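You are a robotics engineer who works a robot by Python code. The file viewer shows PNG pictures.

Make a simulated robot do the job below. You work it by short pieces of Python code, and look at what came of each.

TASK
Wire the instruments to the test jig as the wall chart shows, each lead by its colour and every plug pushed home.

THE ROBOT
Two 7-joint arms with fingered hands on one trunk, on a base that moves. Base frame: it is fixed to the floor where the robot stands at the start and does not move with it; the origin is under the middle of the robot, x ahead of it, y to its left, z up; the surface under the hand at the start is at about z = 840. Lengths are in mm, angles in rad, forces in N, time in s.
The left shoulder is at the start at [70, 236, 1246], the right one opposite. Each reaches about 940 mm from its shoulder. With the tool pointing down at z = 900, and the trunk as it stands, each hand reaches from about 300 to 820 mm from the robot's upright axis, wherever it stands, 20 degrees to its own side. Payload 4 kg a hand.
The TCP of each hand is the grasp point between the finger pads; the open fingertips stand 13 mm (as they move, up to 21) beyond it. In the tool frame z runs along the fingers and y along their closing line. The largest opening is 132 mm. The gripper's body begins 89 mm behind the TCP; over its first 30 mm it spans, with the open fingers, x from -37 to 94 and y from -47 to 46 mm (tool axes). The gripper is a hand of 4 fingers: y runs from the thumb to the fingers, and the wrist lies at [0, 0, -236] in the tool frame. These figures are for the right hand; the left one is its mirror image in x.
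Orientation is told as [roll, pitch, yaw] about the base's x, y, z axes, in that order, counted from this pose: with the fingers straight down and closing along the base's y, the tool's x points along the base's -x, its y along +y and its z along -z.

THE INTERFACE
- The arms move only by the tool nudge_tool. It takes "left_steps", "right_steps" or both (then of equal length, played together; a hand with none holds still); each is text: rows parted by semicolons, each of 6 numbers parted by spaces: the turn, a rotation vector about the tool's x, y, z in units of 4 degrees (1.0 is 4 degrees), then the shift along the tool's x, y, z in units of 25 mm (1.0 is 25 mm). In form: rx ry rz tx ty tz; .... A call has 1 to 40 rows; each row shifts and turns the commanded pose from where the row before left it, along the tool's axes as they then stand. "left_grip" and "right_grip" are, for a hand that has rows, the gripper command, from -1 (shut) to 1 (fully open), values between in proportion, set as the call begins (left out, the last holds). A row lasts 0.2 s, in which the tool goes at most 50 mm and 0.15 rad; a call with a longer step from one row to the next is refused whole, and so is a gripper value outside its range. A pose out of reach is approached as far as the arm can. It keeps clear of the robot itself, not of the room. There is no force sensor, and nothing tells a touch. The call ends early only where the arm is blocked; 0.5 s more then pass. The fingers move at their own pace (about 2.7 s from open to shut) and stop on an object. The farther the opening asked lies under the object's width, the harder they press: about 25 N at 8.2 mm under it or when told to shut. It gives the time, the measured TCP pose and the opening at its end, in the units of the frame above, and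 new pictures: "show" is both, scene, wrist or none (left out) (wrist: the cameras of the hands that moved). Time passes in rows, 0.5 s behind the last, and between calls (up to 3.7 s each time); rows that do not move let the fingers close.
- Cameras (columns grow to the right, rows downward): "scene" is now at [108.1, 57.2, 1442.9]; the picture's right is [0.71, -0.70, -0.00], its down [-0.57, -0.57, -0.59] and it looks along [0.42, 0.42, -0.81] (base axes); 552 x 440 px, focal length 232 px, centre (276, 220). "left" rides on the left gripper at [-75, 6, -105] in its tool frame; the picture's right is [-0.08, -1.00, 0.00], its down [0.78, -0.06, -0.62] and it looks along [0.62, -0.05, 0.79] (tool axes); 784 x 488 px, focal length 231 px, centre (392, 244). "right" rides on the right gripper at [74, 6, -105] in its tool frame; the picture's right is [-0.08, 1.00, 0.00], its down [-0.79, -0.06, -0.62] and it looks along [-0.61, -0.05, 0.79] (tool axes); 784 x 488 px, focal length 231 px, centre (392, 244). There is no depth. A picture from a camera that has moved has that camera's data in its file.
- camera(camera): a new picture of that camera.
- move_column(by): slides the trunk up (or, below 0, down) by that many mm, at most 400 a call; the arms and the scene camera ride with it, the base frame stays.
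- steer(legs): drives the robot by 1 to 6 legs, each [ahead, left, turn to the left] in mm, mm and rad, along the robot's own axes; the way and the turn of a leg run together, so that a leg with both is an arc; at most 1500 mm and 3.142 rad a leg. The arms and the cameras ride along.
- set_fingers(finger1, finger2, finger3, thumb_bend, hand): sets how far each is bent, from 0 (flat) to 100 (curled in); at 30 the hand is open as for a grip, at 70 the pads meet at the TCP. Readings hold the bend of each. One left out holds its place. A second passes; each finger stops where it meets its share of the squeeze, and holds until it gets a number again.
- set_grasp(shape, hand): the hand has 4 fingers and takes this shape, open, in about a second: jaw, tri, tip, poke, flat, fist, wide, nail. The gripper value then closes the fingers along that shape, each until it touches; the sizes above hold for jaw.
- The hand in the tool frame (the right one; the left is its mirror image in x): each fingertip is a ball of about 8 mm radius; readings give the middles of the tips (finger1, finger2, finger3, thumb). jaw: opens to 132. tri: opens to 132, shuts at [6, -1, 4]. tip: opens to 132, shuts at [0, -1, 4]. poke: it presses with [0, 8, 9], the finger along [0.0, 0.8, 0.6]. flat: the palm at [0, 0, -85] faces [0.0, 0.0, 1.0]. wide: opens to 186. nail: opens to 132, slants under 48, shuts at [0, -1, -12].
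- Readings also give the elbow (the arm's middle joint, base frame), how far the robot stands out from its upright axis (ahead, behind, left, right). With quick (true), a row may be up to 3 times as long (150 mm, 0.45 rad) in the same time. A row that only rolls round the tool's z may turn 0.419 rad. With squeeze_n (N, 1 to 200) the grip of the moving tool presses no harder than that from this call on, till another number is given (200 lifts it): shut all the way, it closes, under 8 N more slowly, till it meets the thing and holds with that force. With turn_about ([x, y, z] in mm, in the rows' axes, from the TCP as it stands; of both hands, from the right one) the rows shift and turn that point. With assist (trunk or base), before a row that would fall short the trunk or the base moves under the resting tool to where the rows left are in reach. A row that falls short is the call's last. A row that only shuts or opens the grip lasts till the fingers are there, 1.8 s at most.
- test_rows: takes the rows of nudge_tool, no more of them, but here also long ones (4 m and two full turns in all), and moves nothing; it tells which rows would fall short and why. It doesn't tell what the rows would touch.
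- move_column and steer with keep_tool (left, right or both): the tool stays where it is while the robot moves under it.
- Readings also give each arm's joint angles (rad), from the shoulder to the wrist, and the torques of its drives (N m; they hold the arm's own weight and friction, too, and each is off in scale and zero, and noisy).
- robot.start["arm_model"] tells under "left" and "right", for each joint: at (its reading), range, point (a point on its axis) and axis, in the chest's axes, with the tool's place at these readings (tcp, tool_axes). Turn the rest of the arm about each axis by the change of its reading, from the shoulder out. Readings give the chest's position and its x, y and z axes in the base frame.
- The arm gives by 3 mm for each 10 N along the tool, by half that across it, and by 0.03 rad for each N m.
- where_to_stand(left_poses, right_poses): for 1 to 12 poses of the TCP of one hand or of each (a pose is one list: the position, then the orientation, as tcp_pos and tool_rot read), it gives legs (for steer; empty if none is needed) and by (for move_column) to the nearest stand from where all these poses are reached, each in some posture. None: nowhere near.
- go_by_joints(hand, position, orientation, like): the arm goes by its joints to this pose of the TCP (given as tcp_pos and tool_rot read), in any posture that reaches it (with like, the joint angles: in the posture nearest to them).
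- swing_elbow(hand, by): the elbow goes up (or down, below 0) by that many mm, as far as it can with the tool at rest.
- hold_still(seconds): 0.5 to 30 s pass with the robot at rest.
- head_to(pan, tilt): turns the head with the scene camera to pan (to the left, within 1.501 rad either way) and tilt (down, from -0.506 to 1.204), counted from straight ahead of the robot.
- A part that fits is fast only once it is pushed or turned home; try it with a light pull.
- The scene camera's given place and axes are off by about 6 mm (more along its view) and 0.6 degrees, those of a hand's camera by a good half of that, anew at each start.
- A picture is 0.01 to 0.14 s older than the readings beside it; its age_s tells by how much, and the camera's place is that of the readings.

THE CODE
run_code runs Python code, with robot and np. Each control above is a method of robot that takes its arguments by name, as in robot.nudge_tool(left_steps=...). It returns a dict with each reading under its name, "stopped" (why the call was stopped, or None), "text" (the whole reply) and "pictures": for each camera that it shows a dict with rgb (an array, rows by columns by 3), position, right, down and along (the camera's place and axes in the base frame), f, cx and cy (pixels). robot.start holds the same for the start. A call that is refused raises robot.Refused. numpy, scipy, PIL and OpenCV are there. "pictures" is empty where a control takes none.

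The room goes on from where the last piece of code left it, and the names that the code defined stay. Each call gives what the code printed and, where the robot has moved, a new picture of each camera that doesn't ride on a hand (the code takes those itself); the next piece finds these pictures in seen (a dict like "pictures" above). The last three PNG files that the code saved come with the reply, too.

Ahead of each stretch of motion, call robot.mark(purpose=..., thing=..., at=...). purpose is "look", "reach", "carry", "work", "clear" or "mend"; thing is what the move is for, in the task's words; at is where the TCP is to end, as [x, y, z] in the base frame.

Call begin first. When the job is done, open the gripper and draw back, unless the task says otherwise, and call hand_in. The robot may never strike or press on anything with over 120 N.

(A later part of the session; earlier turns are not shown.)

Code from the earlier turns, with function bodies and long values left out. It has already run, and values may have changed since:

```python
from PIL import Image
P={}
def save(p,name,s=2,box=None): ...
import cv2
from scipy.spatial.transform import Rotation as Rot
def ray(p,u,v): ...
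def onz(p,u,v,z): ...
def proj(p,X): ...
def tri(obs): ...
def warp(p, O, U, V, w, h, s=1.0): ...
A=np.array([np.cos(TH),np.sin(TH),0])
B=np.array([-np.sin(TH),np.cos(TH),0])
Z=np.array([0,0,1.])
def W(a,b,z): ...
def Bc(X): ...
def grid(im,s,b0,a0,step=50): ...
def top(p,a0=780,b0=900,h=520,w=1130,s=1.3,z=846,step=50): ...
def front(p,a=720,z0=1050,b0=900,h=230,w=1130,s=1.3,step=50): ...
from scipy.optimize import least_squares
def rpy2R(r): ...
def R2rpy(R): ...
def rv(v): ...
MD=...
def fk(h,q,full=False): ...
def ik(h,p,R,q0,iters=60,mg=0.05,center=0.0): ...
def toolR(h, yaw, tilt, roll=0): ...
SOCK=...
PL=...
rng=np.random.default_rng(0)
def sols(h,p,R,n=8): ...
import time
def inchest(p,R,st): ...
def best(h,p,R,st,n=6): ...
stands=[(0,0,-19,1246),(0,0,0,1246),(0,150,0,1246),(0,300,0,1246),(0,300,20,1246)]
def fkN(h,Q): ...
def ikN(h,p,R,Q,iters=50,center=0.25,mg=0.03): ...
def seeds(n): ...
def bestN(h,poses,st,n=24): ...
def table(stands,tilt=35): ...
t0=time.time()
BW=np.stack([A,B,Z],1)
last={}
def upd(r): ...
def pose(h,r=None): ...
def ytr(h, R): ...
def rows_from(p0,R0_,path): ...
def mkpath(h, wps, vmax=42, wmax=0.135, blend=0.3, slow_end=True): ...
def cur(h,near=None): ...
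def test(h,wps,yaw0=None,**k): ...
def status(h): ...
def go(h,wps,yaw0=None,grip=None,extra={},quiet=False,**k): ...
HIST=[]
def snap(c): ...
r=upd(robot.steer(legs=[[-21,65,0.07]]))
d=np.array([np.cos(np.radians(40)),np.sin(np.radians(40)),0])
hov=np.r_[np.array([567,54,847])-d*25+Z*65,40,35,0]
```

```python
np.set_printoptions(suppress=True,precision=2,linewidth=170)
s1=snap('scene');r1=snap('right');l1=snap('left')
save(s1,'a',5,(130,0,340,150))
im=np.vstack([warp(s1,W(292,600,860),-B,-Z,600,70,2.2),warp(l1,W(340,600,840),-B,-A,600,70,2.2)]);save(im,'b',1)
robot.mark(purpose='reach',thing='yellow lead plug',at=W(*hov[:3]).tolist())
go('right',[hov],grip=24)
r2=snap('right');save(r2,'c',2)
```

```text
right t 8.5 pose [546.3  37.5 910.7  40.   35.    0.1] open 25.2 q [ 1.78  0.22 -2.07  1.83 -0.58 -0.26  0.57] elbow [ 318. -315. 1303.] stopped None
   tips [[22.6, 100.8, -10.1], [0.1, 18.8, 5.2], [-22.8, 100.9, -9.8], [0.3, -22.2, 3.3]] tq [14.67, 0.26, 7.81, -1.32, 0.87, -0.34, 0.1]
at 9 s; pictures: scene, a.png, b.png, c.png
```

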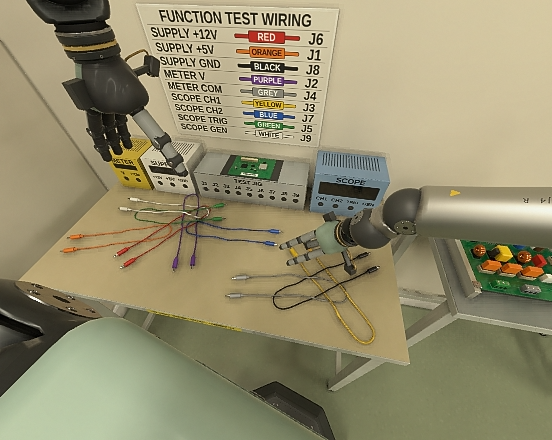

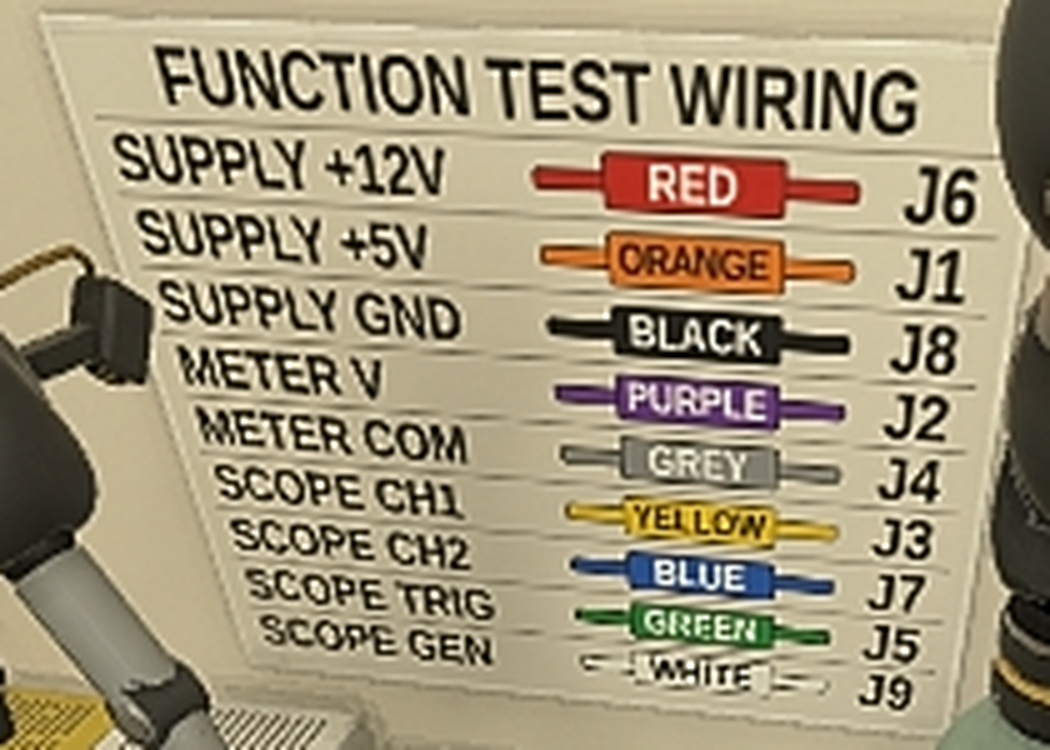

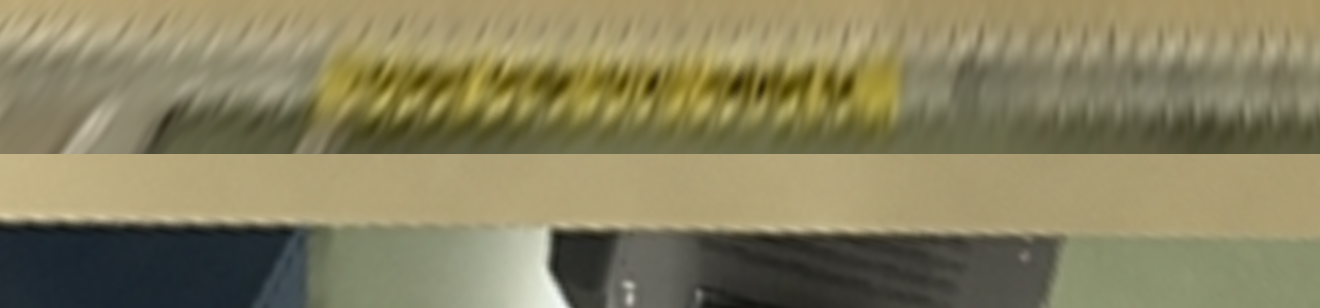

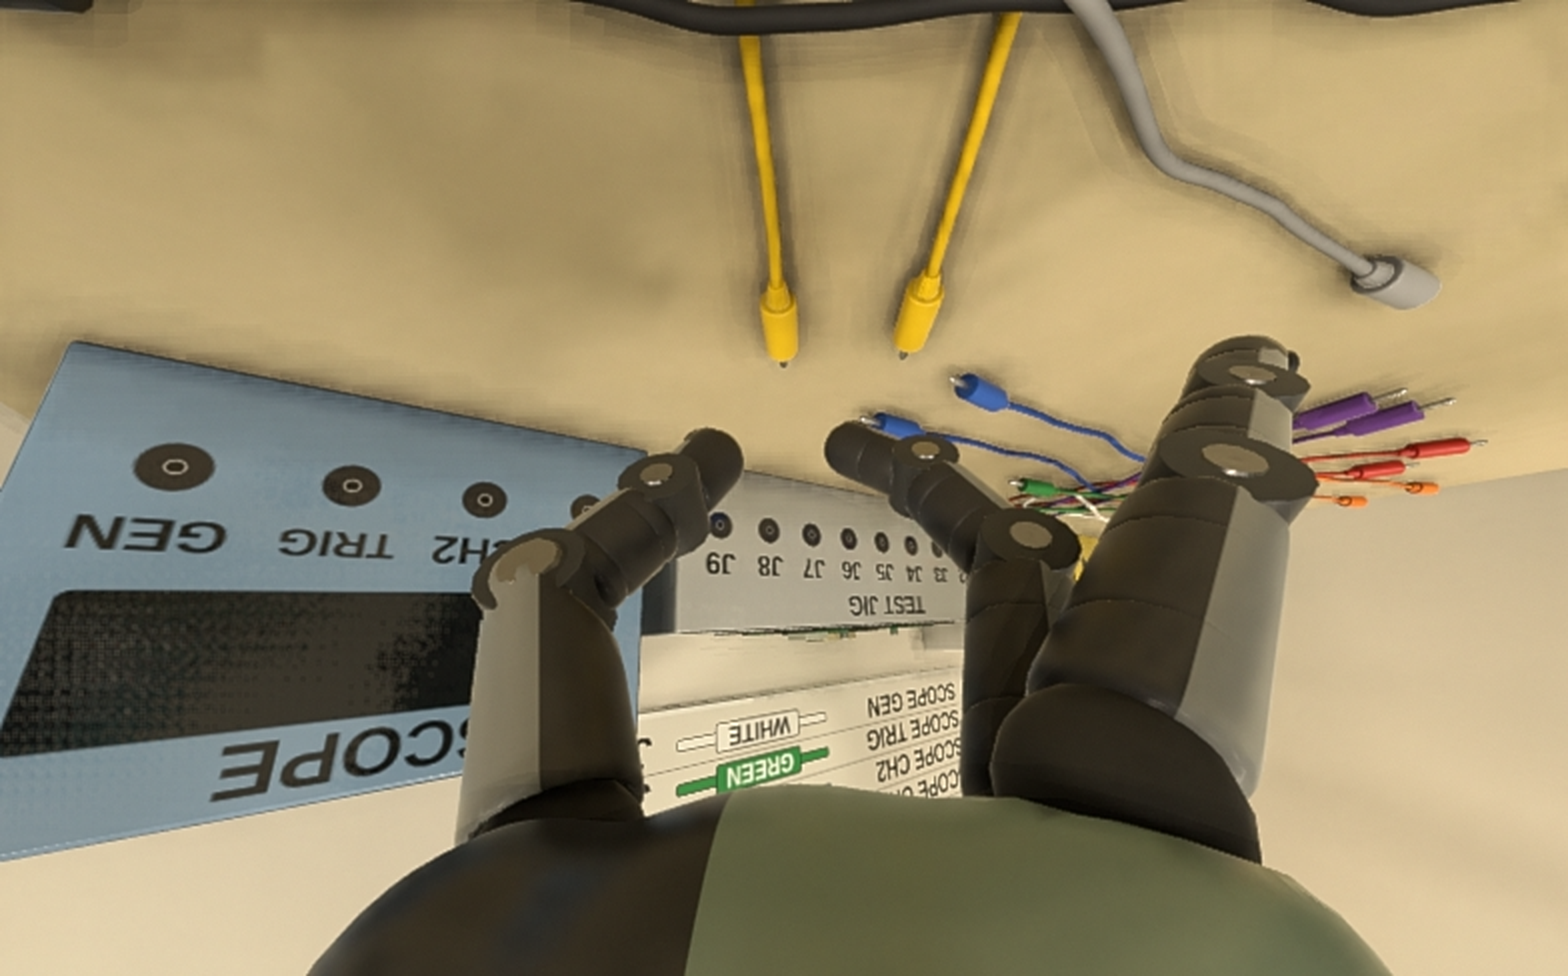

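```python
CAL={'left':np.zeros(6),'right':np.zeros(6),'scene':np.zeros(6)}
def cam(p,cal=None,dp=None):
    cal=CAL[p['cam']] if cal is None else cal
    Rc=BW.T@np.stack([p['right'],p['down'],p['along']],1);Rc=Rot.from_matrix(Rc).as_matrix()
    o=BW.T@np.array(p['position'],float)
    o=o+Rc@cal[:3];Rc=Rc@rv(cal[3:]/1000)
    if dp is not None:
        c=p.get('tp',o);Rd=rv(dp[3:]/1000);o=c+Rd@(o-c)+dp[:3];Rc=Rd@Rc
    return dict(position=o,right=Rc[:,0],down=Rc[:,1],along=Rc[:,2],f=p['f'],cx=p['cx']-0.5,cy=p['cy']-0.5,rgb=p['rgb'],R=Rc)
P['right']['cam']='right';P['right']['tp'],P['right']['tR']=pose('right',robot.start)
P['left']['cam']='left';P['left']['tp'],P['left']['tR']=pose('left',robot.start)
r0=P['right']
def zoom(p,ctr,half=(60,45),s=10,draw=[],name=None,flip=True,gamma=1.0):
    x0=int(round(ctr[0]-half[0]));y0=int(round(ctr[1]-half[1]));w=2*half[0];h=2*half[1]
    M=np.array([[1/s,0,x0-0.5+0.5/s],[0,1/s,y0-0.5+0.5/s]])
    im=cv2.warpAffine(p['rgb'],M,(w*s,h*s),flags=cv2.INTER_CUBIC|cv2.WARP_INVERSE_MAP)
    if gamma!=1: im=(255*(im/255.)**gamma).astype(np.uint8)
    for pts,col in draw:
        q=((np.atleast_2d(pts)-[x0-0.5,y0-0.5])*s-0.5)
        if len(q)==1: cv2.drawMarker(im,tuple(int(round(v)) for v in q[0]),col,cv2.MARKER_CROSS,12,1)
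        else: cv2.polylines(im,[np.round(q*16).astype(np.int32)],False,col,1,cv2.LINE_AA,4)
    if flip: im=np.ascontiguousarray(im[::-1,::-1])
    if name: Image.fromarray(im).save(name+'.png')
    return im
def circ(c,n,r,k=40):
    n=np.asarray(n,float)/np.linalg.norm(n);u=np.cross(n,[0.1,0.2,1]);u/=np.linalg.norm(u);v=np.cross(n,u);t=np.linspace(0,2*np.pi,k)
    return np.asarray(c)+r*(np.cos(t)[:,None]*u+np.sin(t)[:,None]*v)
def ballc(c,X,r=8):
    v=X-c['position'];D=np.linalg.norm(v);return proj(c,circ(X-v*r*r/D/D,v,r*np.sqrt(1-r*r/D/D)))
c=cam(r2)
tips=r2['tp']+r2['tips']@r2['tR'].T
zoom(r2,(395,215),(110,55),6,[(ballc(c,t),(0,255,0)) for t in tips],'a')
zoom(r2,(420,160),(55,35),12,[],'b')
zoom(r2,(130,240),(70,30),10,[],'c')
```

```text
at 9 s; pictures: a.png, b.png, c.png
```

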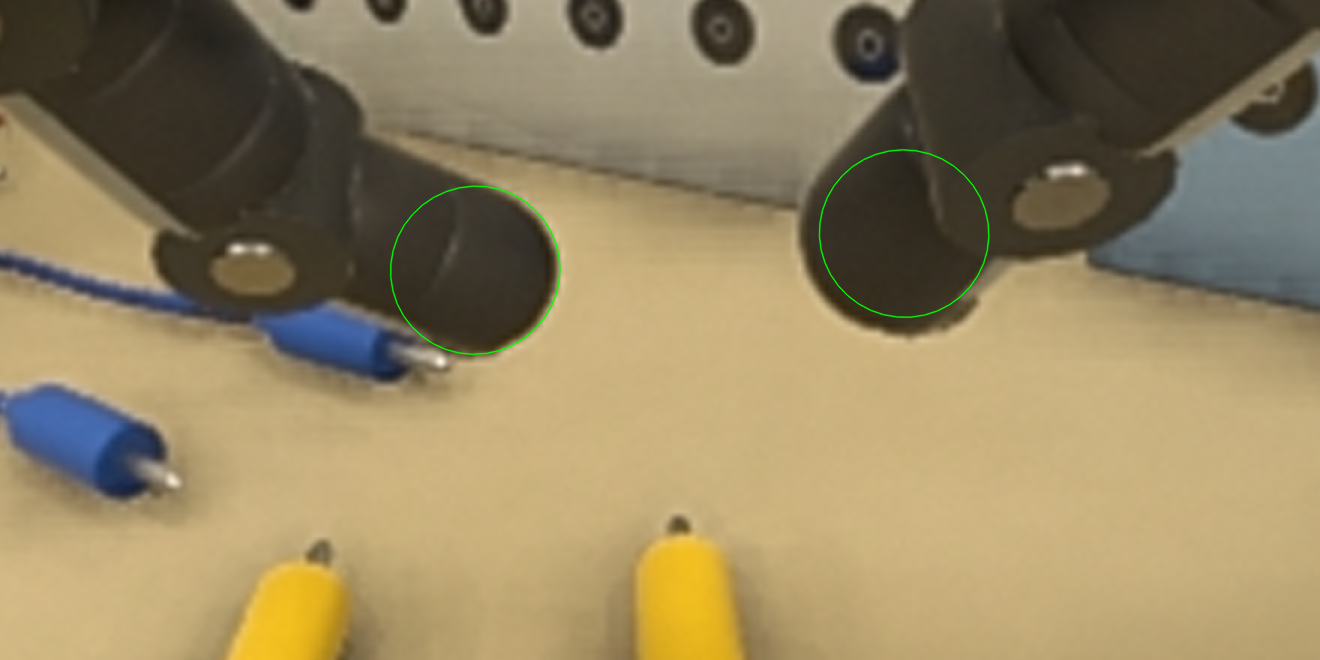

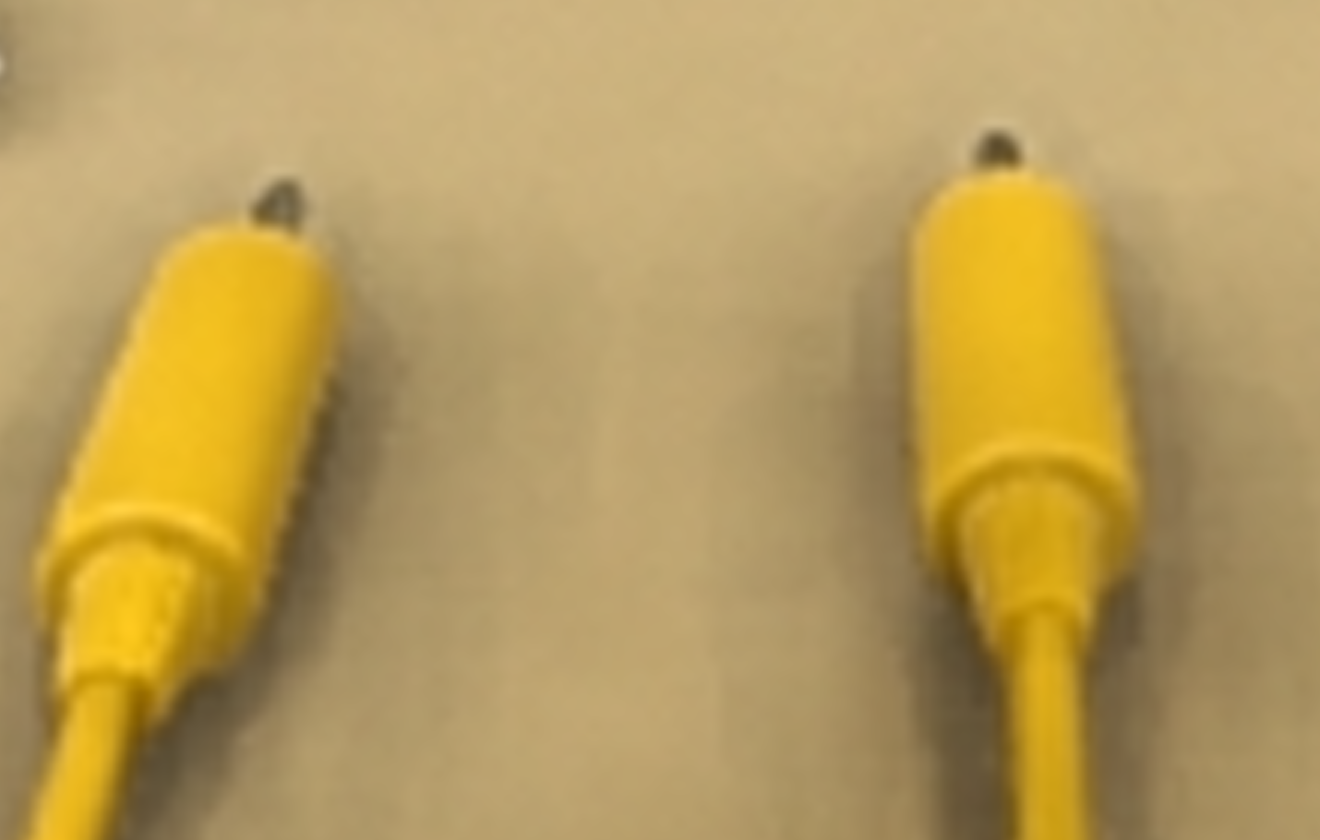

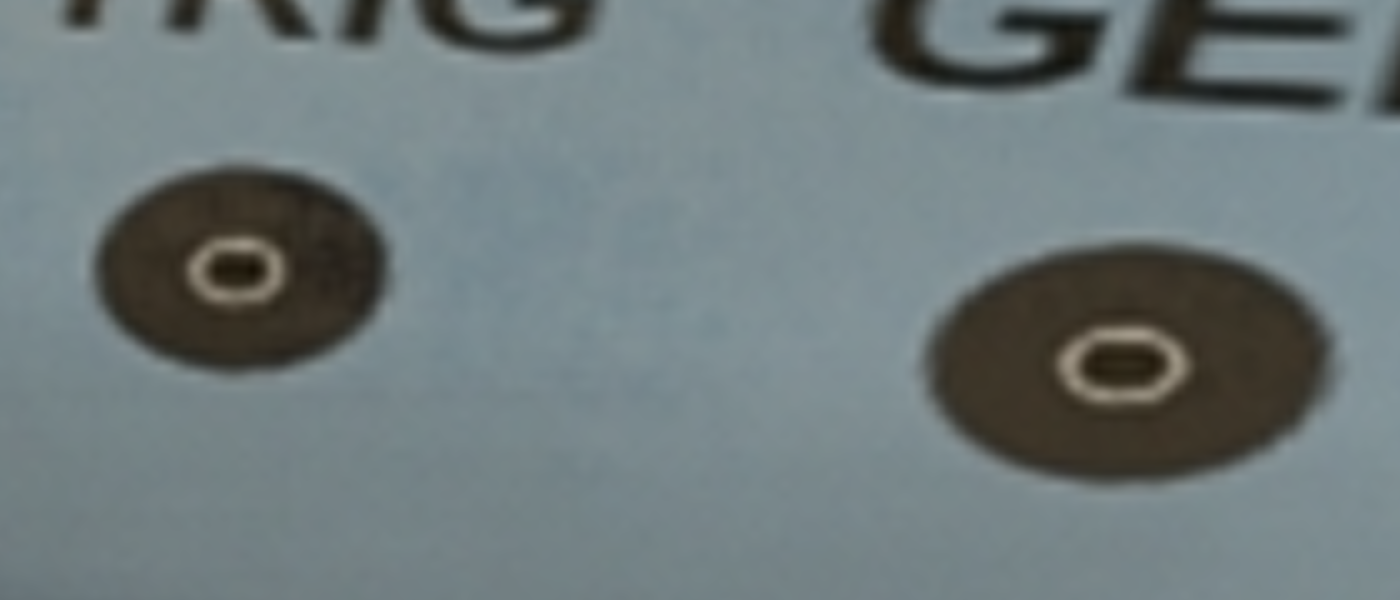

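```python
from scipy import ndimage as ndi
SK={k:np.array([721.,b,885.]) for k,b in SOCK.items()}
def findsock(p,k,c=None,dbg=None,X=None):
    c=c or cam(p);X=SK[k] if X is None else X
    if (X-c['position'])@c['along']<30: return None
    uv=proj(c,X)
    if not(8<uv[0]<p['rgb'].shape[1]-8 and 8<uv[1]<p['rgb'].shape[0]-8): return None
    s=4;H=19
    im=warp(c,X+[0,H,H],[0,-1,0],[0,0,-1],2*H,2*H,s);g=im.astype(float).max(2)
    bg=np.percentile(g,80);fg=np.percentile(g,8)
    m=ndi.binary_fill_holes(g<(bg+fg)/2);lab,n=ndi.label(m);best=None
    for i in range(1,n+1):
        mm=lab==i;ar=mm.sum()/s/s
        if not 200<ar<400: continue
        cy,cx=ndi.center_of_mass(mm);yy,xx=np.nonzero(mm);rr=np.hypot(yy-cy,xx-cx).max()/s
        if rr<np.sqrt(ar/np.pi)*1.0+1.3 and np.hypot(cy/s-H,cx/s-H)<10: best=(cx/s,cy/s,ar)
    if dbg is not None: dbg.append(im)
    if best is None: return None
    Xc=X+[0,H-best[0],H-best[1]]
    return proj(c,Xc),Xc,2*np.sqrt(best[2]/np.pi)
OBS=[]
def addobs(p,keys=None,verbose=True):
    out={}
    for k in keys or SK:
        f=findsock(p,k)
        if f is not None: out[k]=f
    if verbose: print({k:(np.round(v[1][1:]-SK[k][1:],1).tolist(),round(v[2],1)) for k,v in out.items()})
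    p['obs']={k:v[0] for k,v in out.items()}
    if out and not any(q is p for q in OBS): OBS.append(p)
for p in (r0,r1,r2): addobs(p)
for p in (s1,l1): print({k:(np.round(f[1],1).tolist(),round(f[2],1)) for k in SK for f in [findsock(p,k)] if f})
```

```text
{'J3': ([-4.2, 1.6], np.float64(18.6)), 'J4': ([-2.2, 1.3], np.float64(18.7)), 'J5': ([-1.5, 1.0], np.float64(18.6)), 'J6': ([-0.9, 0.8], np.float64(18.7)), 'CH2': ([1.2, -1.2], np.float64(19.1)), 'TRIG': ([1.0, -1.7], np.float64(19.1)), 'GEN': ([0.9, -1.9], np.float64(19.0))}
{'J1': ([-6.8, 3.7], np.float64(18.5)), 'J2': ([-5.9, 3.4], np.float64(18.5)), 'J8': ([-0.5, 0.6], np.float64(18.7)), 'J9': ([-0.3, 0.1], np.float64(18.6)), 'CH1': ([-0.1, -0.9], np.float64(19.0)), 'CH2': ([-0.3, -1.5], np.float64(19.2)), 'TRIG': ([-0.6, -1.9], np.float64(19.2)), 'GEN': ([-1.1, -2.8], np.float64(19.1))}
{'J4': ([-3.8, 0.9], np.float64(18.7)), 'J5': ([-2.9, 0.7], np.float64(18.5)), 'J6': ([-2.2, 0.7], np.float64(18.3)), 'J7': ([-1.5, 0.6], np.float64(18.4)), 'J8': ([-1.0, 0.5], np.float64(18.6)), 'CH2': ([-0.1, -0.1], np.float64(19.2)), 'TRIG': ([-0.4, -0.2], np.float64(19.2)), 'GEN': ([-0.9, -0.4], np.float64(19.4))}
{'V': ([721.0, 768.2, 883.1], np.float64(19.3)), 'COM': ([721.0, 718.0, 882.5], np.float64(19.1)), 'P12': ([721.0, 627.1, 882.5], np.float64(18.8)), 'P5': ([721.0, 577.0, 883.1], np.float64(18.7)), 'GND': ([721.0, 526.3, 882.5], np.float64(19.1)), 'J1': ([721.0, 445.0, 882.2], np.float64(19.3)), 'J2': ([721.0, 403.4, 883.0], np.float64(19.3)), 'J3': ([721.0, 362.2, 881.9], np.float64(19.3)), 'J4': ([721.0, 320.7, 882.8], np.float64(19.6)), 'J5': ([721.0, 279.4, 881.8], np.float64(19.1)), 'J6': ([721.0, 238.1, 882.7], np.float64(19.3)), 'CH1': ([721.0, 26.3, 882.5], np.float64(19.4)), 'CH2': ([721.0, -24.4, 882.3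], np.float64(19.4)), 'TRIG': ([721.0, -75.2, 882.2], np.float64(19.4))}
{}
at 9 s; pictures: none, as the robot has not moved
```

```python
GRP=dict(meter=['V','COM'],supply=['P12','P5','GND'],jig=[f'J{i}' for i in range(1,10)],scope=['CH1','CH2','TRIG','GEN'])
def skmodel(x):
    a0,sl,z0=x[:3];out={}
    for gi,(g,ks) in enumerate(GRP.items()):
        b0,pit,da=x[3+3*gi:6+3*gi]
        for i,k in enumerate(ks):
            b=b0-pit*i;out[k]=np.array([a0+sl/1000*(b-300)+da,b,z0])
    return out
XS0=np.array([721,0,885, 767,50,0, 626,50,0, 443,41.2,0, 28,50,0.]);XSs=np.array([10,15,10, 8,.5,.3, 8,.5,.3, 8,1,.3, 8,.5,.3])
XS=XS0.copy()
TIPOBS=[]   # (picture, tip index, uv)
def BA(verbose=True,sp=0.4,sr=1.5):
    global XS,SK
    n=len(OBS)
    def f(x):
        cal={'left':x[:6],'right':x[6:12]};sk=skmodel(x[12:27]);res=[x[:12]/np.tile([2,2,3.5,5,5,5],2),(x[12:27]-XS0)/XSs]
        for i,p in enumerate(OBS):
            dp=x[27+6*i:33+6*i];c=cam(p,cal[p['cam']],dp);res.append(dp/[sp,sp,sp,sr,sr,sr])
            res.append(((proj(c,np.array([sk[k] for k in p['obs']]))-np.array(list(p['obs'].values())))/0.2).ravel())
        for p,i,uv in TIPOBS:
            res.append((proj(cam(p,cal[p['cam']]),p['tp']+p['tR']@p['tips'][i])-uv)/1.0)
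        return np.concatenate(res)
    x0=np.r_[CAL['left'],CAL['right'],XS,np.concatenate([p.get('dp',np.zeros(6)) for p in OBS])]
    s=least_squares(f,x0,loss='soft_l1',f_scale=2);x=s.x
    CAL['left']=x[:6];CAL['right']=x[6:12];XS=x[12:27];SK=skmodel(XS)
    sd=np.sqrt(np.diag(np.linalg.inv(s.jac.T@s.jac)))
    for i,p in enumerate(OBS): p['dp']=x[27+6*i:33+6*i]
    if verbose:
        print('L',x[:6],sd[:6]);print('R',x[6:12],sd[6:12]);print('S',XS,sd[12:15]);print('cost',s.cost,len(s.fun))
        for p in OBS[-6:]:
            c=cam(p,dp=p['dp']);e=proj(c,np.array([SK[k] for k in p['obs']]))-np.array(list(p['obs'].values()))
            print(p['cam'],p.get('id'),p['dp'],'rms',np.sqrt((e**2).mean()).round(2))
def unz(ctr,half,s,x,y):
    # pixel of the flipped zoom -> picture pixel
    x0=int(round(ctr[0]-half[0]));y0=int(round(ctr[1]-half[1]))
    return np.array([x0-0.5+(2*half[0]*s-1-x+0.5)/s,y0-0.5+(2*half[1]*s-1-y+0.5)/s])
TIPOBS+=[(r2,1,unz((395,215),(110,55),6,473,268)),(r2,3,unz((395,215),(110,55),6,903,232))]
BA()
for p in (r0,r1,r2): addobs(p)
BA()
c=cam(r2,dp=r2['dp'])
t2=grid(warp(c,[640,200,846.5],[0,-1,0],[-1,0,0],200,130,5),5,200,640,10)
t1=grid(warp(cam(r1,dp=r1['dp']),[640,200,846.5],[0,-1,0],[-1,0,0],200,130,5),5,200,640,10)
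save(np.vstack([t2,t1]),'a',1)
```

```text
L [0. 0. 0. 0. 0. 0.] [2.  2.  3.5 5.  5.  5. ]
R [-0.3  -0.12  1.4   0.23  1.66 -0.32] [0.56 0.53 0.89 2.52 3.15 2.79]
S [722.34   8.84 884.98 767.    50.    -0.   626.    50.    -0.   439.9   40.75   0.03  28.51  49.69  -0.03] [1.4  4.24 0.94]
cost 2.246116729645691 95
right None [-0.05 -0.15  0.06  0.58 -0.03 -1.11] rms 0.04
right 1 [ 0.09  0.09 -0.03 -0.58 -0.18  0.98] rms 0.03
right 3 [-0.04  0.07 -0.03 -0.16  0.08  0.24] rms 0.03
{'J2': ([0.9, -0.9], np.float64(16.1)), 'J3': ([0.8, -0.8], np.float64(18.7)), 'J4': ([0.9, -0.7], np.float64(18.8)), 'J5': ([0.7, -0.7], np.float64(18.7)), 'J6': ([0.5, -0.5], np.float64(18.7)), 'CH2': ([0.3, -0.0], np.float64(19.0)), 'TRIG': ([0.3, -0.0], np.float64(18.8)), 'GEN': ([0.4, 0.2], np.float64(18.8))}
{'GND': ([-6.5, 0.7], np.float64(16.6)), 'J1': ([-0.5, 0.5], np.float64(18.6)), 'J2': ([-0.6, 0.6], np.float64(18.6)), 'J8': ([-0.2, 0.1], np.float64(18.7)), 'J9': ([-0.2, -0.0], np.float64(18.6)), 'CH1': ([-0.2, -0.2], np.float64(18.9)), 'CH2': ([-0.3, -0.3], np.float64(19.1)), 'TRIG': ([-0.3, -0.2], np.float64(19.0)), 'GEN': ([-0.4, -0.6], np.float64(18.9))}
{'J4': ([-0.2, 0.1], np.float64(18.7)), 'J5': ([-0.2, 0.0], np.float64(18.5)), 'J6': ([-0.3, 0.1], np.float64(18.3)), 'J7': ([-0.2, 0.1], np.float64(18.3)), 'J8': ([-0.2, 0.2], np.float64(18.5)), 'CH2': ([-0.1, 0.0], np.float64(19.0)), 'TRIG': ([-0.1, 0.0], np.float64(19.0)), 'GEN': ([-0.1, 0.0], np.float64(19.1))}
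L [0. 0. 0. 0. 0. 0.] [2.  2.  3.5 5.  5.  5. ]
R [-0.38 -0.1   1.56  0.48  2.27 -0.06] [0.55 0.53 0.87 2.5  3.09 2.78]
S [722.64   9.32 884.81 767.    50.    -0.   621.24  50.04   0.02 440.55  40.8    0.01  28.67  49.68  -0.03] [1.36 4.18 0.92]
cost 2.6597513518951077 99
right None [-0.04 -0.18  0.04  0.69 -0.01 -1.05] rms 0.04
right 1 [ 0.08  0.1   0.01 -0.55 -0.25  1.1 ] rms 0.03
right 3 [-0.04  0.09 -0.04 -0.16  0.12  0.08] rms 0.03
at 9 s; pictures: a.png
```

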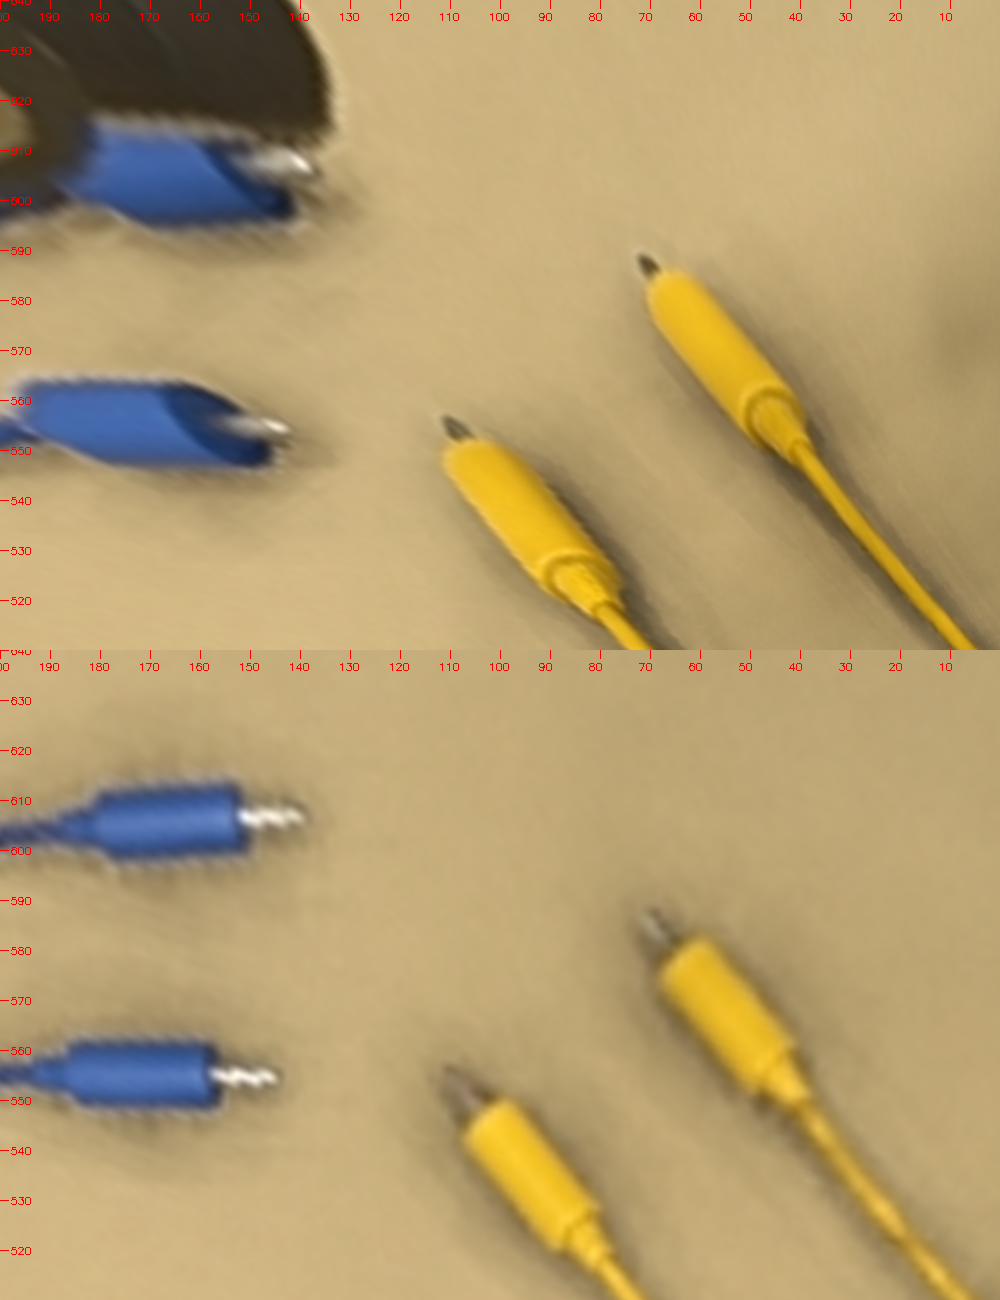

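```python
from scipy.spatial import ConvexHull
PD=dict(r=6.5,L=28.,pin=14.,rel=9.)
def dirv(yaw,pit):
    y,p=np.radians([yaw,pit]);return np.array([np.cos(y)*np.cos(p),np.sin(y)*np.cos(p),np.sin(p)])
def plugpts(x,r=None,Lb=None,k=48):
    r=r or PD['r'];Lb=Lb or PD['L'];d=dirv(x[3],x[4]);c=np.array(x[:3])
    u=np.cross(d,Z);u/=np.linalg.norm(u);v=np.cross(u,d);t=np.arange(k)*2*np.pi/k;ring=r*(np.cos(t)[:,None]*u+np.sin(t)[:,None]*v)
    return np.vstack([c+d*Lb/2+ring,c-d*Lb/2+ring])
def hull(uv): return uv[ConvexHull(uv).vertices]
def plugdraw(c,x,col=(0,255,0)):
    d=dirv(x[3],x[4]);C=np.array(x[:3]);Lb=PD['L'];h=hull(proj(c,plugpts(x)))
    return [(np.vstack([h,h[:1]]),col),(proj(c,circ(C-d*Lb/2,d,PD['r'])),col),(proj(c,C+d*(Lb/2+PD['pin'])),(255,0,255)),(proj(c,circ(C-d*(Lb/2+PD['rel']),d,2.8)),col)]
def samp(img,uv): 
    return np.stack([ndi.map_coordinates(img[...,k],[uv[...,1],uv[...,0]],order=1,mode='nearest') for k in range(3)],-1)
def inpoly(poly,pts,mg):
    poly=poly.astype(np.float32);return np.array([cv2.pointPolygonTest(poly,(float(a),float(b)),True)>-mg for a,b in pts])
def fingerpolys(p,c):
    out=[]
    if 'tips' not in p: return out
    for i,r,dv in((1,8.3,[0,16,-12]),(3,10,[0,-13,-15])):
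        t=p['tp']+p['tR']@p['tips'][i];t2=t+p['tR']@np.array(dv,float)
        out.append(hull(np.vstack([ballc(c,t,r),ballc(c,t2,r+1)])))
    return out
def edges(p,c,x,r,Lb,rg,useF=True):
    P3=plugpts(x,r,Lb);uv=proj(c,P3);vi=ConvexHull(uv).vertices;S_=[];carry=0
    for i,j in zip(vi,np.roll(vi,-1)):
        l=np.linalg.norm(uv[j]-uv[i]);n=(uv[j]-uv[i])[::-1]*[1,-1]/l
        while carry<l: S_.append((i,j,carry/l,n));carry+=0.8
        carry-=l
    I=np.array([s[0] for s in S_]);J=np.array([s[1] for s in S_]);T=np.array([s[2] for s in S_]);N=np.array([s[3] for s in S_])
    q=uv[I]*(1-T[:,None])+uv[J]*T[:,None]
    if ((q-q.mean(0))*N).sum()<0:N=-N
    d=dirv(x[3],x[4]);C=np.array(x[:3]);ok=np.ones(len(q),bool)
    ok&=~inpoly(hull(np.vstack([proj(c,circ(C-d*Lb/2,d,4.3)),proj(c,circ(C-d*(Lb/2+20),d,2.5))])),q,1.0)
    tip=proj(c,circ(C+d*(Lb/2+PD['pin']),d,2))
    if not inpoly(uv[vi],tip,0.3).all(): ok&=~inpoly(hull(np.vstack([proj(c,circ(C+d*Lb/2,d,2)),tip])),q,1.0)
    if useF:
        for fp in fingerpolys(p,c): ok&=~inpoly(fp,q,0.8)
    img=p['rgb'].astype(float);ts=np.arange(-rg-1,rg+1.01,0.125)
    pr=samp(img,q[:,None]+N[:,None]*ts[None,:,None]);g=np.linalg.norm(pr[:,8:]-pr[:,:-8],axis=2);g=ndi.gaussian_filter1d(g,3,axis=1);tc=ts[4:-4]
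    k=(g*np.exp(-0.5*(tc/(rg*1.2))**2)).argmax(1)
    off=np.zeros(len(q));w=np.zeros(len(q))
    for m in range(len(q)):
        a,b=max(0,k[m]-6),min(len(tc),k[m]+7);gg=np.clip(g[m,a:b]-0.7*g[m,k[m]],0,None)+1e-9;off[m]=(gg*tc[a:b]).sum()/gg.sum();w[m]=min(1,g[m,k[m]]/25)
    ok&=(np.abs(off)<rg+0.3)
    return I[ok],J[ok],T[ok],N[ok],(q+N*off[:,None])[ok],w[ok]
def fitplug(views,x0,sig=(5,5,5,10,10),dims=False,rgs=(2.5,2,1.5,1.2),prior=None,useF=True):
    x=np.r_[x0,PD['r'],PD['L']].astype(float);xp=x.copy();sg=np.r_[sig,(1,3) if dims else (1e-3,1e-3)]
    cs=[cam(p,dp=p.get('dp')) for p in views]
    for rg in rgs:
        E=[edges(p,c,x,x[5],x[6],rg,useF) for p,c in zip(views,cs)]
        def f(y):
            P3=plugpts(y,y[5],y[6]);res=[]
            for c,(I,J,T,N,q,w) in zip(cs,E):
                uv=proj(c,P3);e=((uv[I]*(1-T[:,None])+uv[J]*T[:,None]-q)*N).sum(1)*w/0.4
                res.append(np.sign(e)*np.sqrt(np.log1p(e*e)))
            res.append((y-xp)/sg)
            if prior: res.append(prior(y))
            return np.concatenate(res)
        s=least_squares(f,x,x_scale=np.r_[1,1,1,3,3,.1,.1]);x=s.x
    sd=np.sqrt(np.diag(np.linalg.inv(s.jac.T@s.jac)))
    for p,e in zip(views,E): p['edge']=e[4]
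    return (x if dims else x[:5]),sd[:5]
def showplug(views,x,name='a',extra=None,half=(30,26),s=11,gamma=1):
    ims=[]
    for p in views:
        c=cam(p,dp=p.get('dp'));dr=plugdraw(c,x)+(extra(c) if extra else [])
        ims.append(np.hstack([zoom(p,proj(c,np.array(x[:3])),half,s,[],gamma=gamma),zoom(p,proj(c,np.array(x[:3])),half,s,dr,gamma=gamma)]))
    Image.fromarray(np.vstack(ims)).save(name+'.png')
for p in OBS: p['obs']={k:v for k,v in p['obs'].items() if not((p is r0 and k=='J2') or k=='GND')}
BA(False)
for x0 in ([568,54.5,846.5,40,0],[535.5,92,846.5,41,0],[555,172,846.5,-90,0]):
    x,sd=fitplug([r0,r1,r2],x0,dims=True);print(x,sd)
x,sd=fitplug([r0,r1,r2],[568,54.5,846.5,40,0],dims=True)
showplug([r1,r2],x)
```

```text
[566.89  54.23 847.15  39.88  -4.29   6.05  26.78] [0.42 0.32 0.42 0.24 1.64]
[535.45  93.8  845.68  39.94  -0.07   6.27  26.12] [0.13 0.15 0.14 0.33 0.83]
[555.35 170.38 846.06 -90.21  -0.59   6.15  26.55] [0.1  0.29 0.15 0.62 0.89]
at 9 s; pictures: a.png
```

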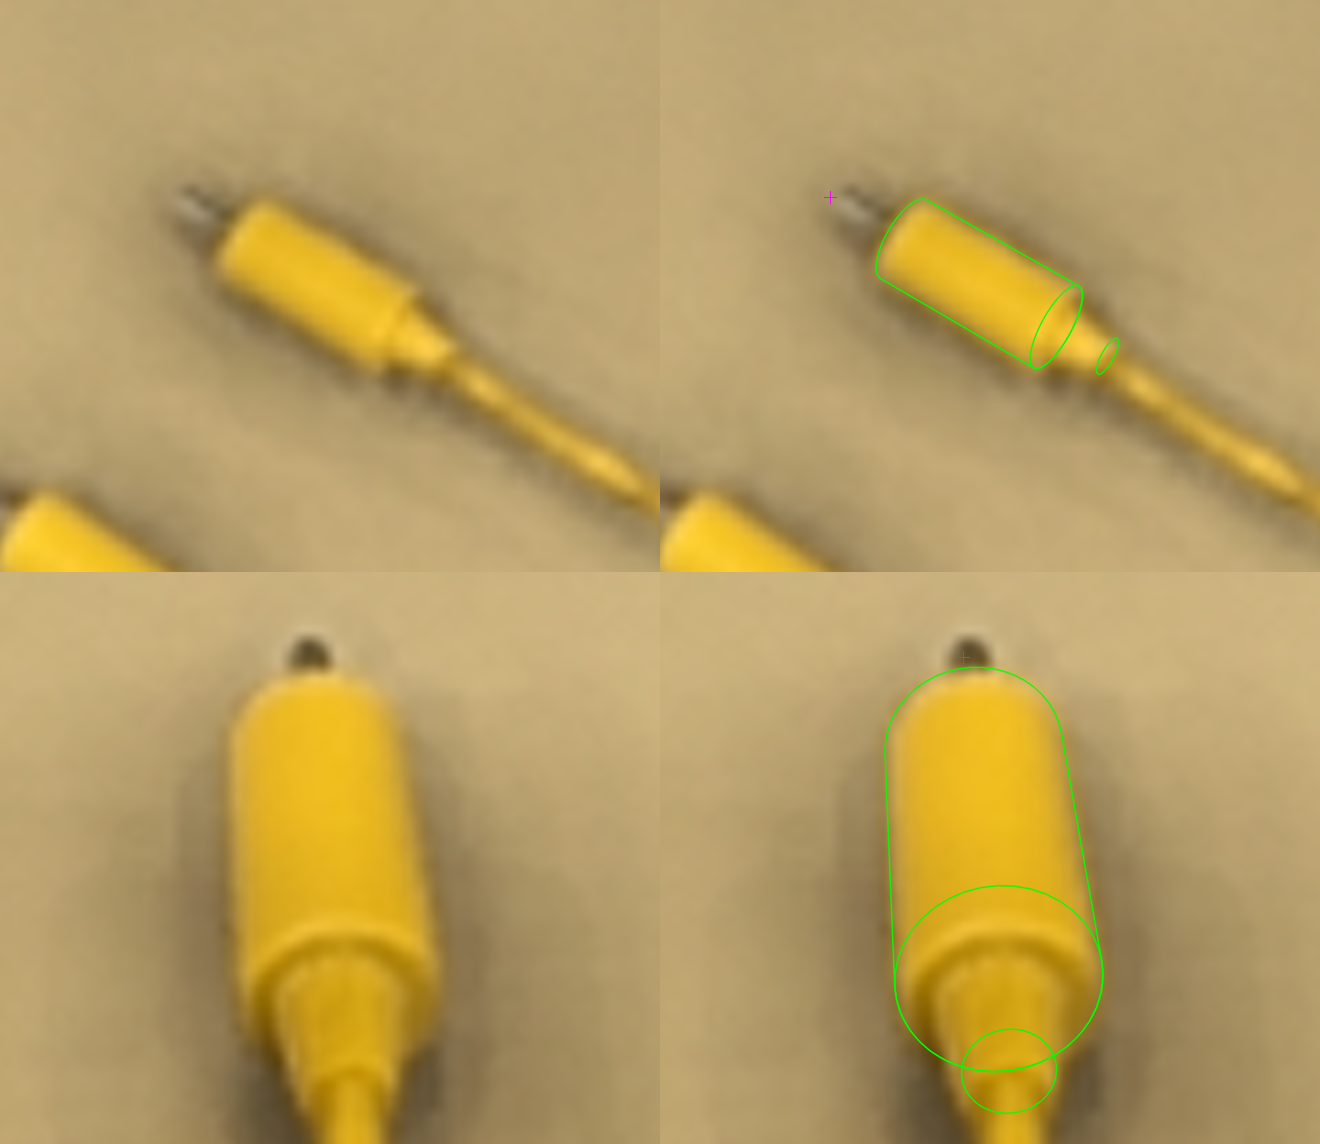

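```python
PD.update(r=6.2,L=26.5,pin=13.)
ZT=839.8;TILT=36;BACK=6.5
SG={'right':1,'left':-1}
def grasp_pose(h,x,dz=0,tilt=None,roll=1.5,back=None,dyaw=1.5):
    tilt=tilt or TILT;back=BACK if back is None else back
    yaw=x[3]+SG[h]*dyaw;R=toolR(h,yaw,tilt,SG[h]*roll);d=dirv(x[3],0)
    p=np.array(x[:3])-d*back-R@np.array([0,-0.9,4.3]);p[2]=x[2]+7.0+dz
    return np.r_[p,yaw,tilt,SG[h]*roll]
x,sd=fitplug([r0,r1,r2],[567,54.2,846,40,0],sig=(3,3,.5,5,.3));print(x,sd)
xp=x
g=grasp_pose('right',x,0.8);print(g)
robot.mark(purpose='reach',thing='yellow lead plug',at=W(*g[:3]).tolist())
go('right',[g+[0,0,22,0,0,0],g],vmax=22)
r3=snap('right');addobs(r3)
x,sd=fitplug([r3],xp,sig=(2,2,1,3,.5));print(x,sd)
zoom(r3,(395,240),(110,55),6,[],'b')
showplug([r3],x,half=(40,32),s=8)
```

```text
[567.38  54.51 845.88  40.26  -0.11] [0.23 0.17 0.22 0.23 0.28]
[559.99  49.23 853.68  41.76  36.     1.5 ]
right t 9.7 pose [560.9  48.4 855.5  41.9  36.1   1.6] open 24.8 q [ 1.65  0.18 -2.12  1.69 -0.45 -0.25  0.44] elbow [ 329. -302. 1259.] stopped None
   tips [[23.6, 101.7, -11.7], [0.1, 18.8, 5.2], [-23.0, 101.9, -12.5], [0.3, -22.2, 3.3]] tq [14.61, 0.37, 6.56, -0.52, 0.84, -0.22, 0.04]
{'J3': ([1.0, -0.8], np.float64(18.5)), 'J4': ([0.9, -0.9], np.float64(18.7)), 'J5': ([0.8, -0.8], np.float64(18.2)), 'J6': ([0.9, -0.7], np.float64(18.2)), 'J7': ([0.9, -0.7], np.float64(18.4)), 'J8': ([0.8, -0.7], np.float64(18.4)), 'J9': ([0.7, -0.7], np.float64(18.6)), 'CH2': ([0.4, -0.7], np.float64(19.1)), 'TRIG': ([0.1, -0.7], np.float64(19.2))}
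[566.3   54.74 845.55  39.97   0.2 ] [0.48 0.41 0.24 0.21 0.37]
at 10 s; pictures: scene, b.png, a.png
```

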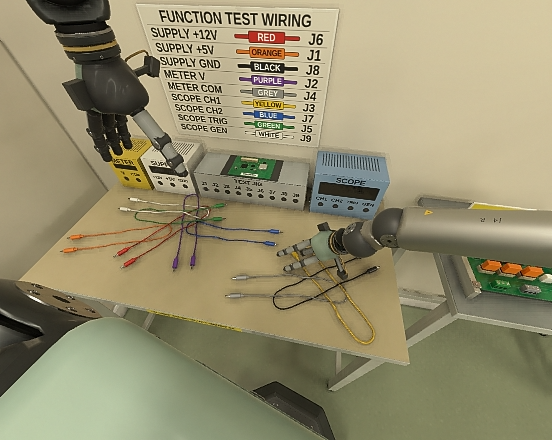

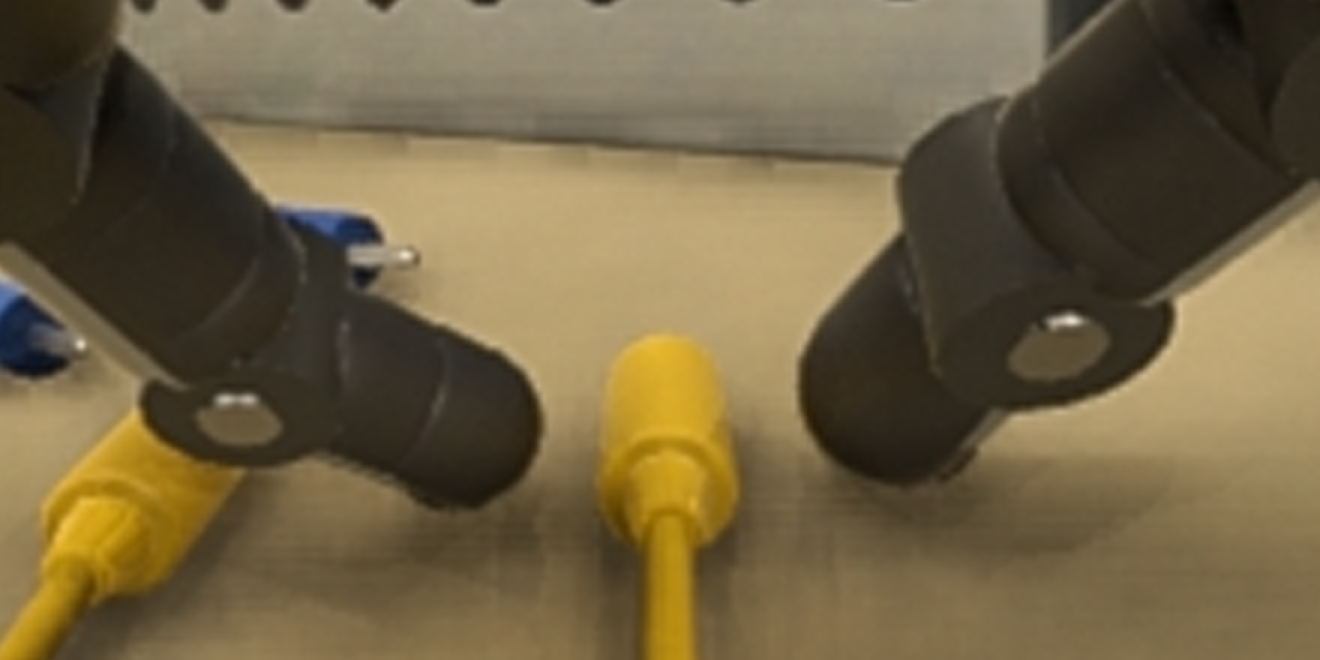

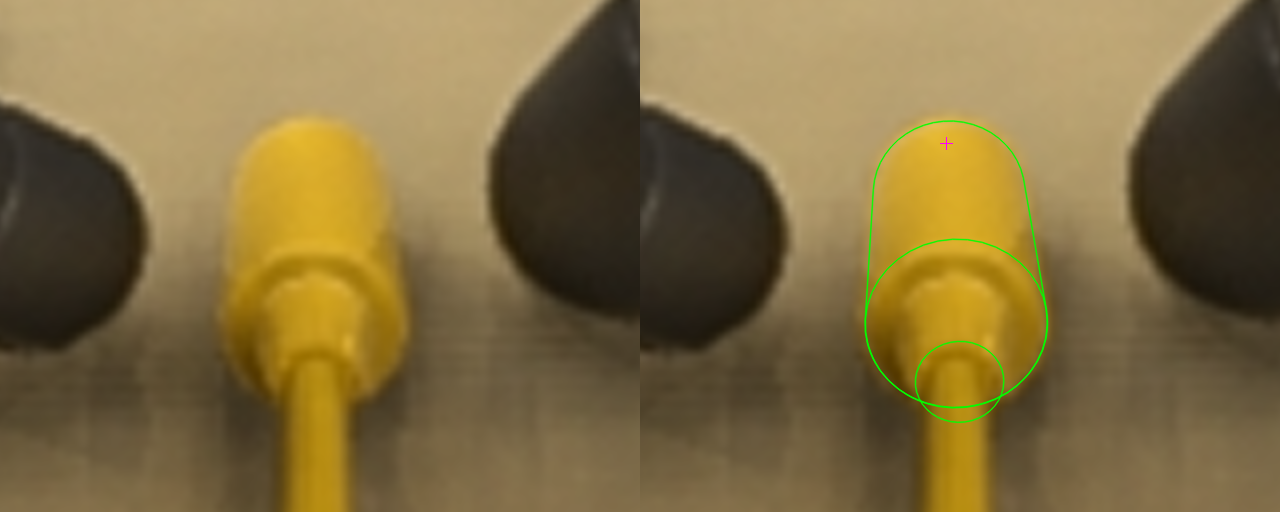

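```python
def addobs(p,keys=None,verbose=False,c=None):
    out={}
    for k in keys or SK:
        f=findsock(p,k,c)
        if f is not None and 17.9<f[2]<19.8: out[k]=f
    if verbose: print({k:(np.round(v[1][1:]-SK[k][1:],1).tolist(),float(round(v[2],1))) for k,v in out.items()})
    p['obs']={k:v[0] for k,v in out.items()}
    if out and not any(q is p for q in OBS): OBS.append(p)
BA()
x,sd=fitplug([r1,r2,r3],xp,sig=(2,2,1,3,.5));print(x,sd)
def truepose(p):
    dp=p.get('dp',np.zeros(6));return p['tp']+dp[:3],rv(dp[3:]/1000)@p['tR']
g=grasp_pose('right',x,0.0);tp,tR=truepose(r3);dlt=g[:3]-tp;print('delta',dlt)
def rel(h,steps,grip=None,**kw):
    # steps: shifts in the bench frame (and optional turn vectors in degrees)
    p,R=pose(h);path=[]
    for s in steps:
        s=np.asarray(s,float);p=p+s[:3]
        if len(s)>3:R=rv(np.radians(s[3:]))@R
        path.append((p,R))
    k={h+'_steps':'; '.join(rows_from(*pose(h),path))}
    if grip is not None:k[h+'_grip']=grip/66-1
    r=upd(robot.nudge_tool(**k,**kw));status(h);return r
rel('right',[dlt])
rel('right',[[0,0,0]],grip=0,squeeze_n=25)
r4=snap('right')
robot.mark(purpose='carry',thing='yellow lead plug to SCOPE CH1',at=W(700,28,888).tolist())
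rel('right',[[0,0,8],[0,0,12],[0,0,12]])
r5=snap('right')
save(np.vstack([zoom(p,(395,230),(70,40),9) for p in (r4,r5)]),'a',1)
```

```text
L [0. 0. 0. 0. 0. 0.] [2.  2.  3.5 5.  5.  5. ]
R [-0.4  -0.05  1.29  1.11  1.69  0.43] [0.54 0.51 0.82 2.31 3.05 2.63]
S [722.73   9.88 884.37 767.    50.     0.   626.    50.    -0.   440.87  40.84   0.02  28.56  49.77  -0.02] [1.18 3.96 0.77]
cost 4.086004572454391 119
right None [-0.12 -0.18  0.03  0.38  0.26 -0.99] rms 0.04
right 1 [ 0.05  0.16 -0.03 -0.63 -0.04  1.22] rms 0.04
right 3 [-0.25  0.17 -0.22 -0.01  0.62  0.19] rms 0.04
right 4 [ 0.33 -0.15  0.22  0.43 -0.36 -0.03] rms 0.05
[566.77  54.42 845.77  39.99  -0.13] [0.21 0.17 0.13 0.16 0.3 ]
delta [-1.89  0.9  -2.94]
right t 10.3 pose [560.7  48.8 855.3  41.8  36.3   1.3] open 24.2 q [ 1.66  0.18 -2.14  1.69 -0.44 -0.26  0.44] elbow [ 331. -300. 1260.] stopped None
   tips [[23.6, 101.7, -11.7], [0.1, 18.8, 5.2], [-23.0, 101.9, -12.5], [0.3, -22.2, 3.3]] tq [11.3, -1.91, 5.04, 0.15, 0.56, 0.62, 0.09]
right t 12.0 pose [563.3  48.6 855.2  41.6  36.4   1. ] open 5.5 q [ 1.66  0.17 -2.14  1.69 -0.44 -0.26  0.44] elbow [ 332. -301. 1259.] stopped None
   tips [[23.4, 100.0, -9.9], [0.1, 9.4, 3.9], [-22.9, 101.3, -10.8], [0.9, -12.1, 4.2]] tq [10.65, -2.61, 4.99, 0.97, 0.31, 1.3, 0.07]
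right t 13.1 pose [559.1  49.4 882.5  41.8  36.1   1.5] open 2.3 q [ 1.71  0.2  -2.1   1.74 -0.49 -0.24  0.48] elbow [ 328. -305. 1277.] stopped None
   tips [[22.4, 80.5, 2.9], [-0.5, 3.4, 3.3], [-23.1, 80.3, 2.2], [-0.3, -8.0, 1.6]] tq [14.56, -0.02, 7.14, -1.36, 1.04, -0.22, 0.01]
at 13 s; pictures: scene, a.png
```

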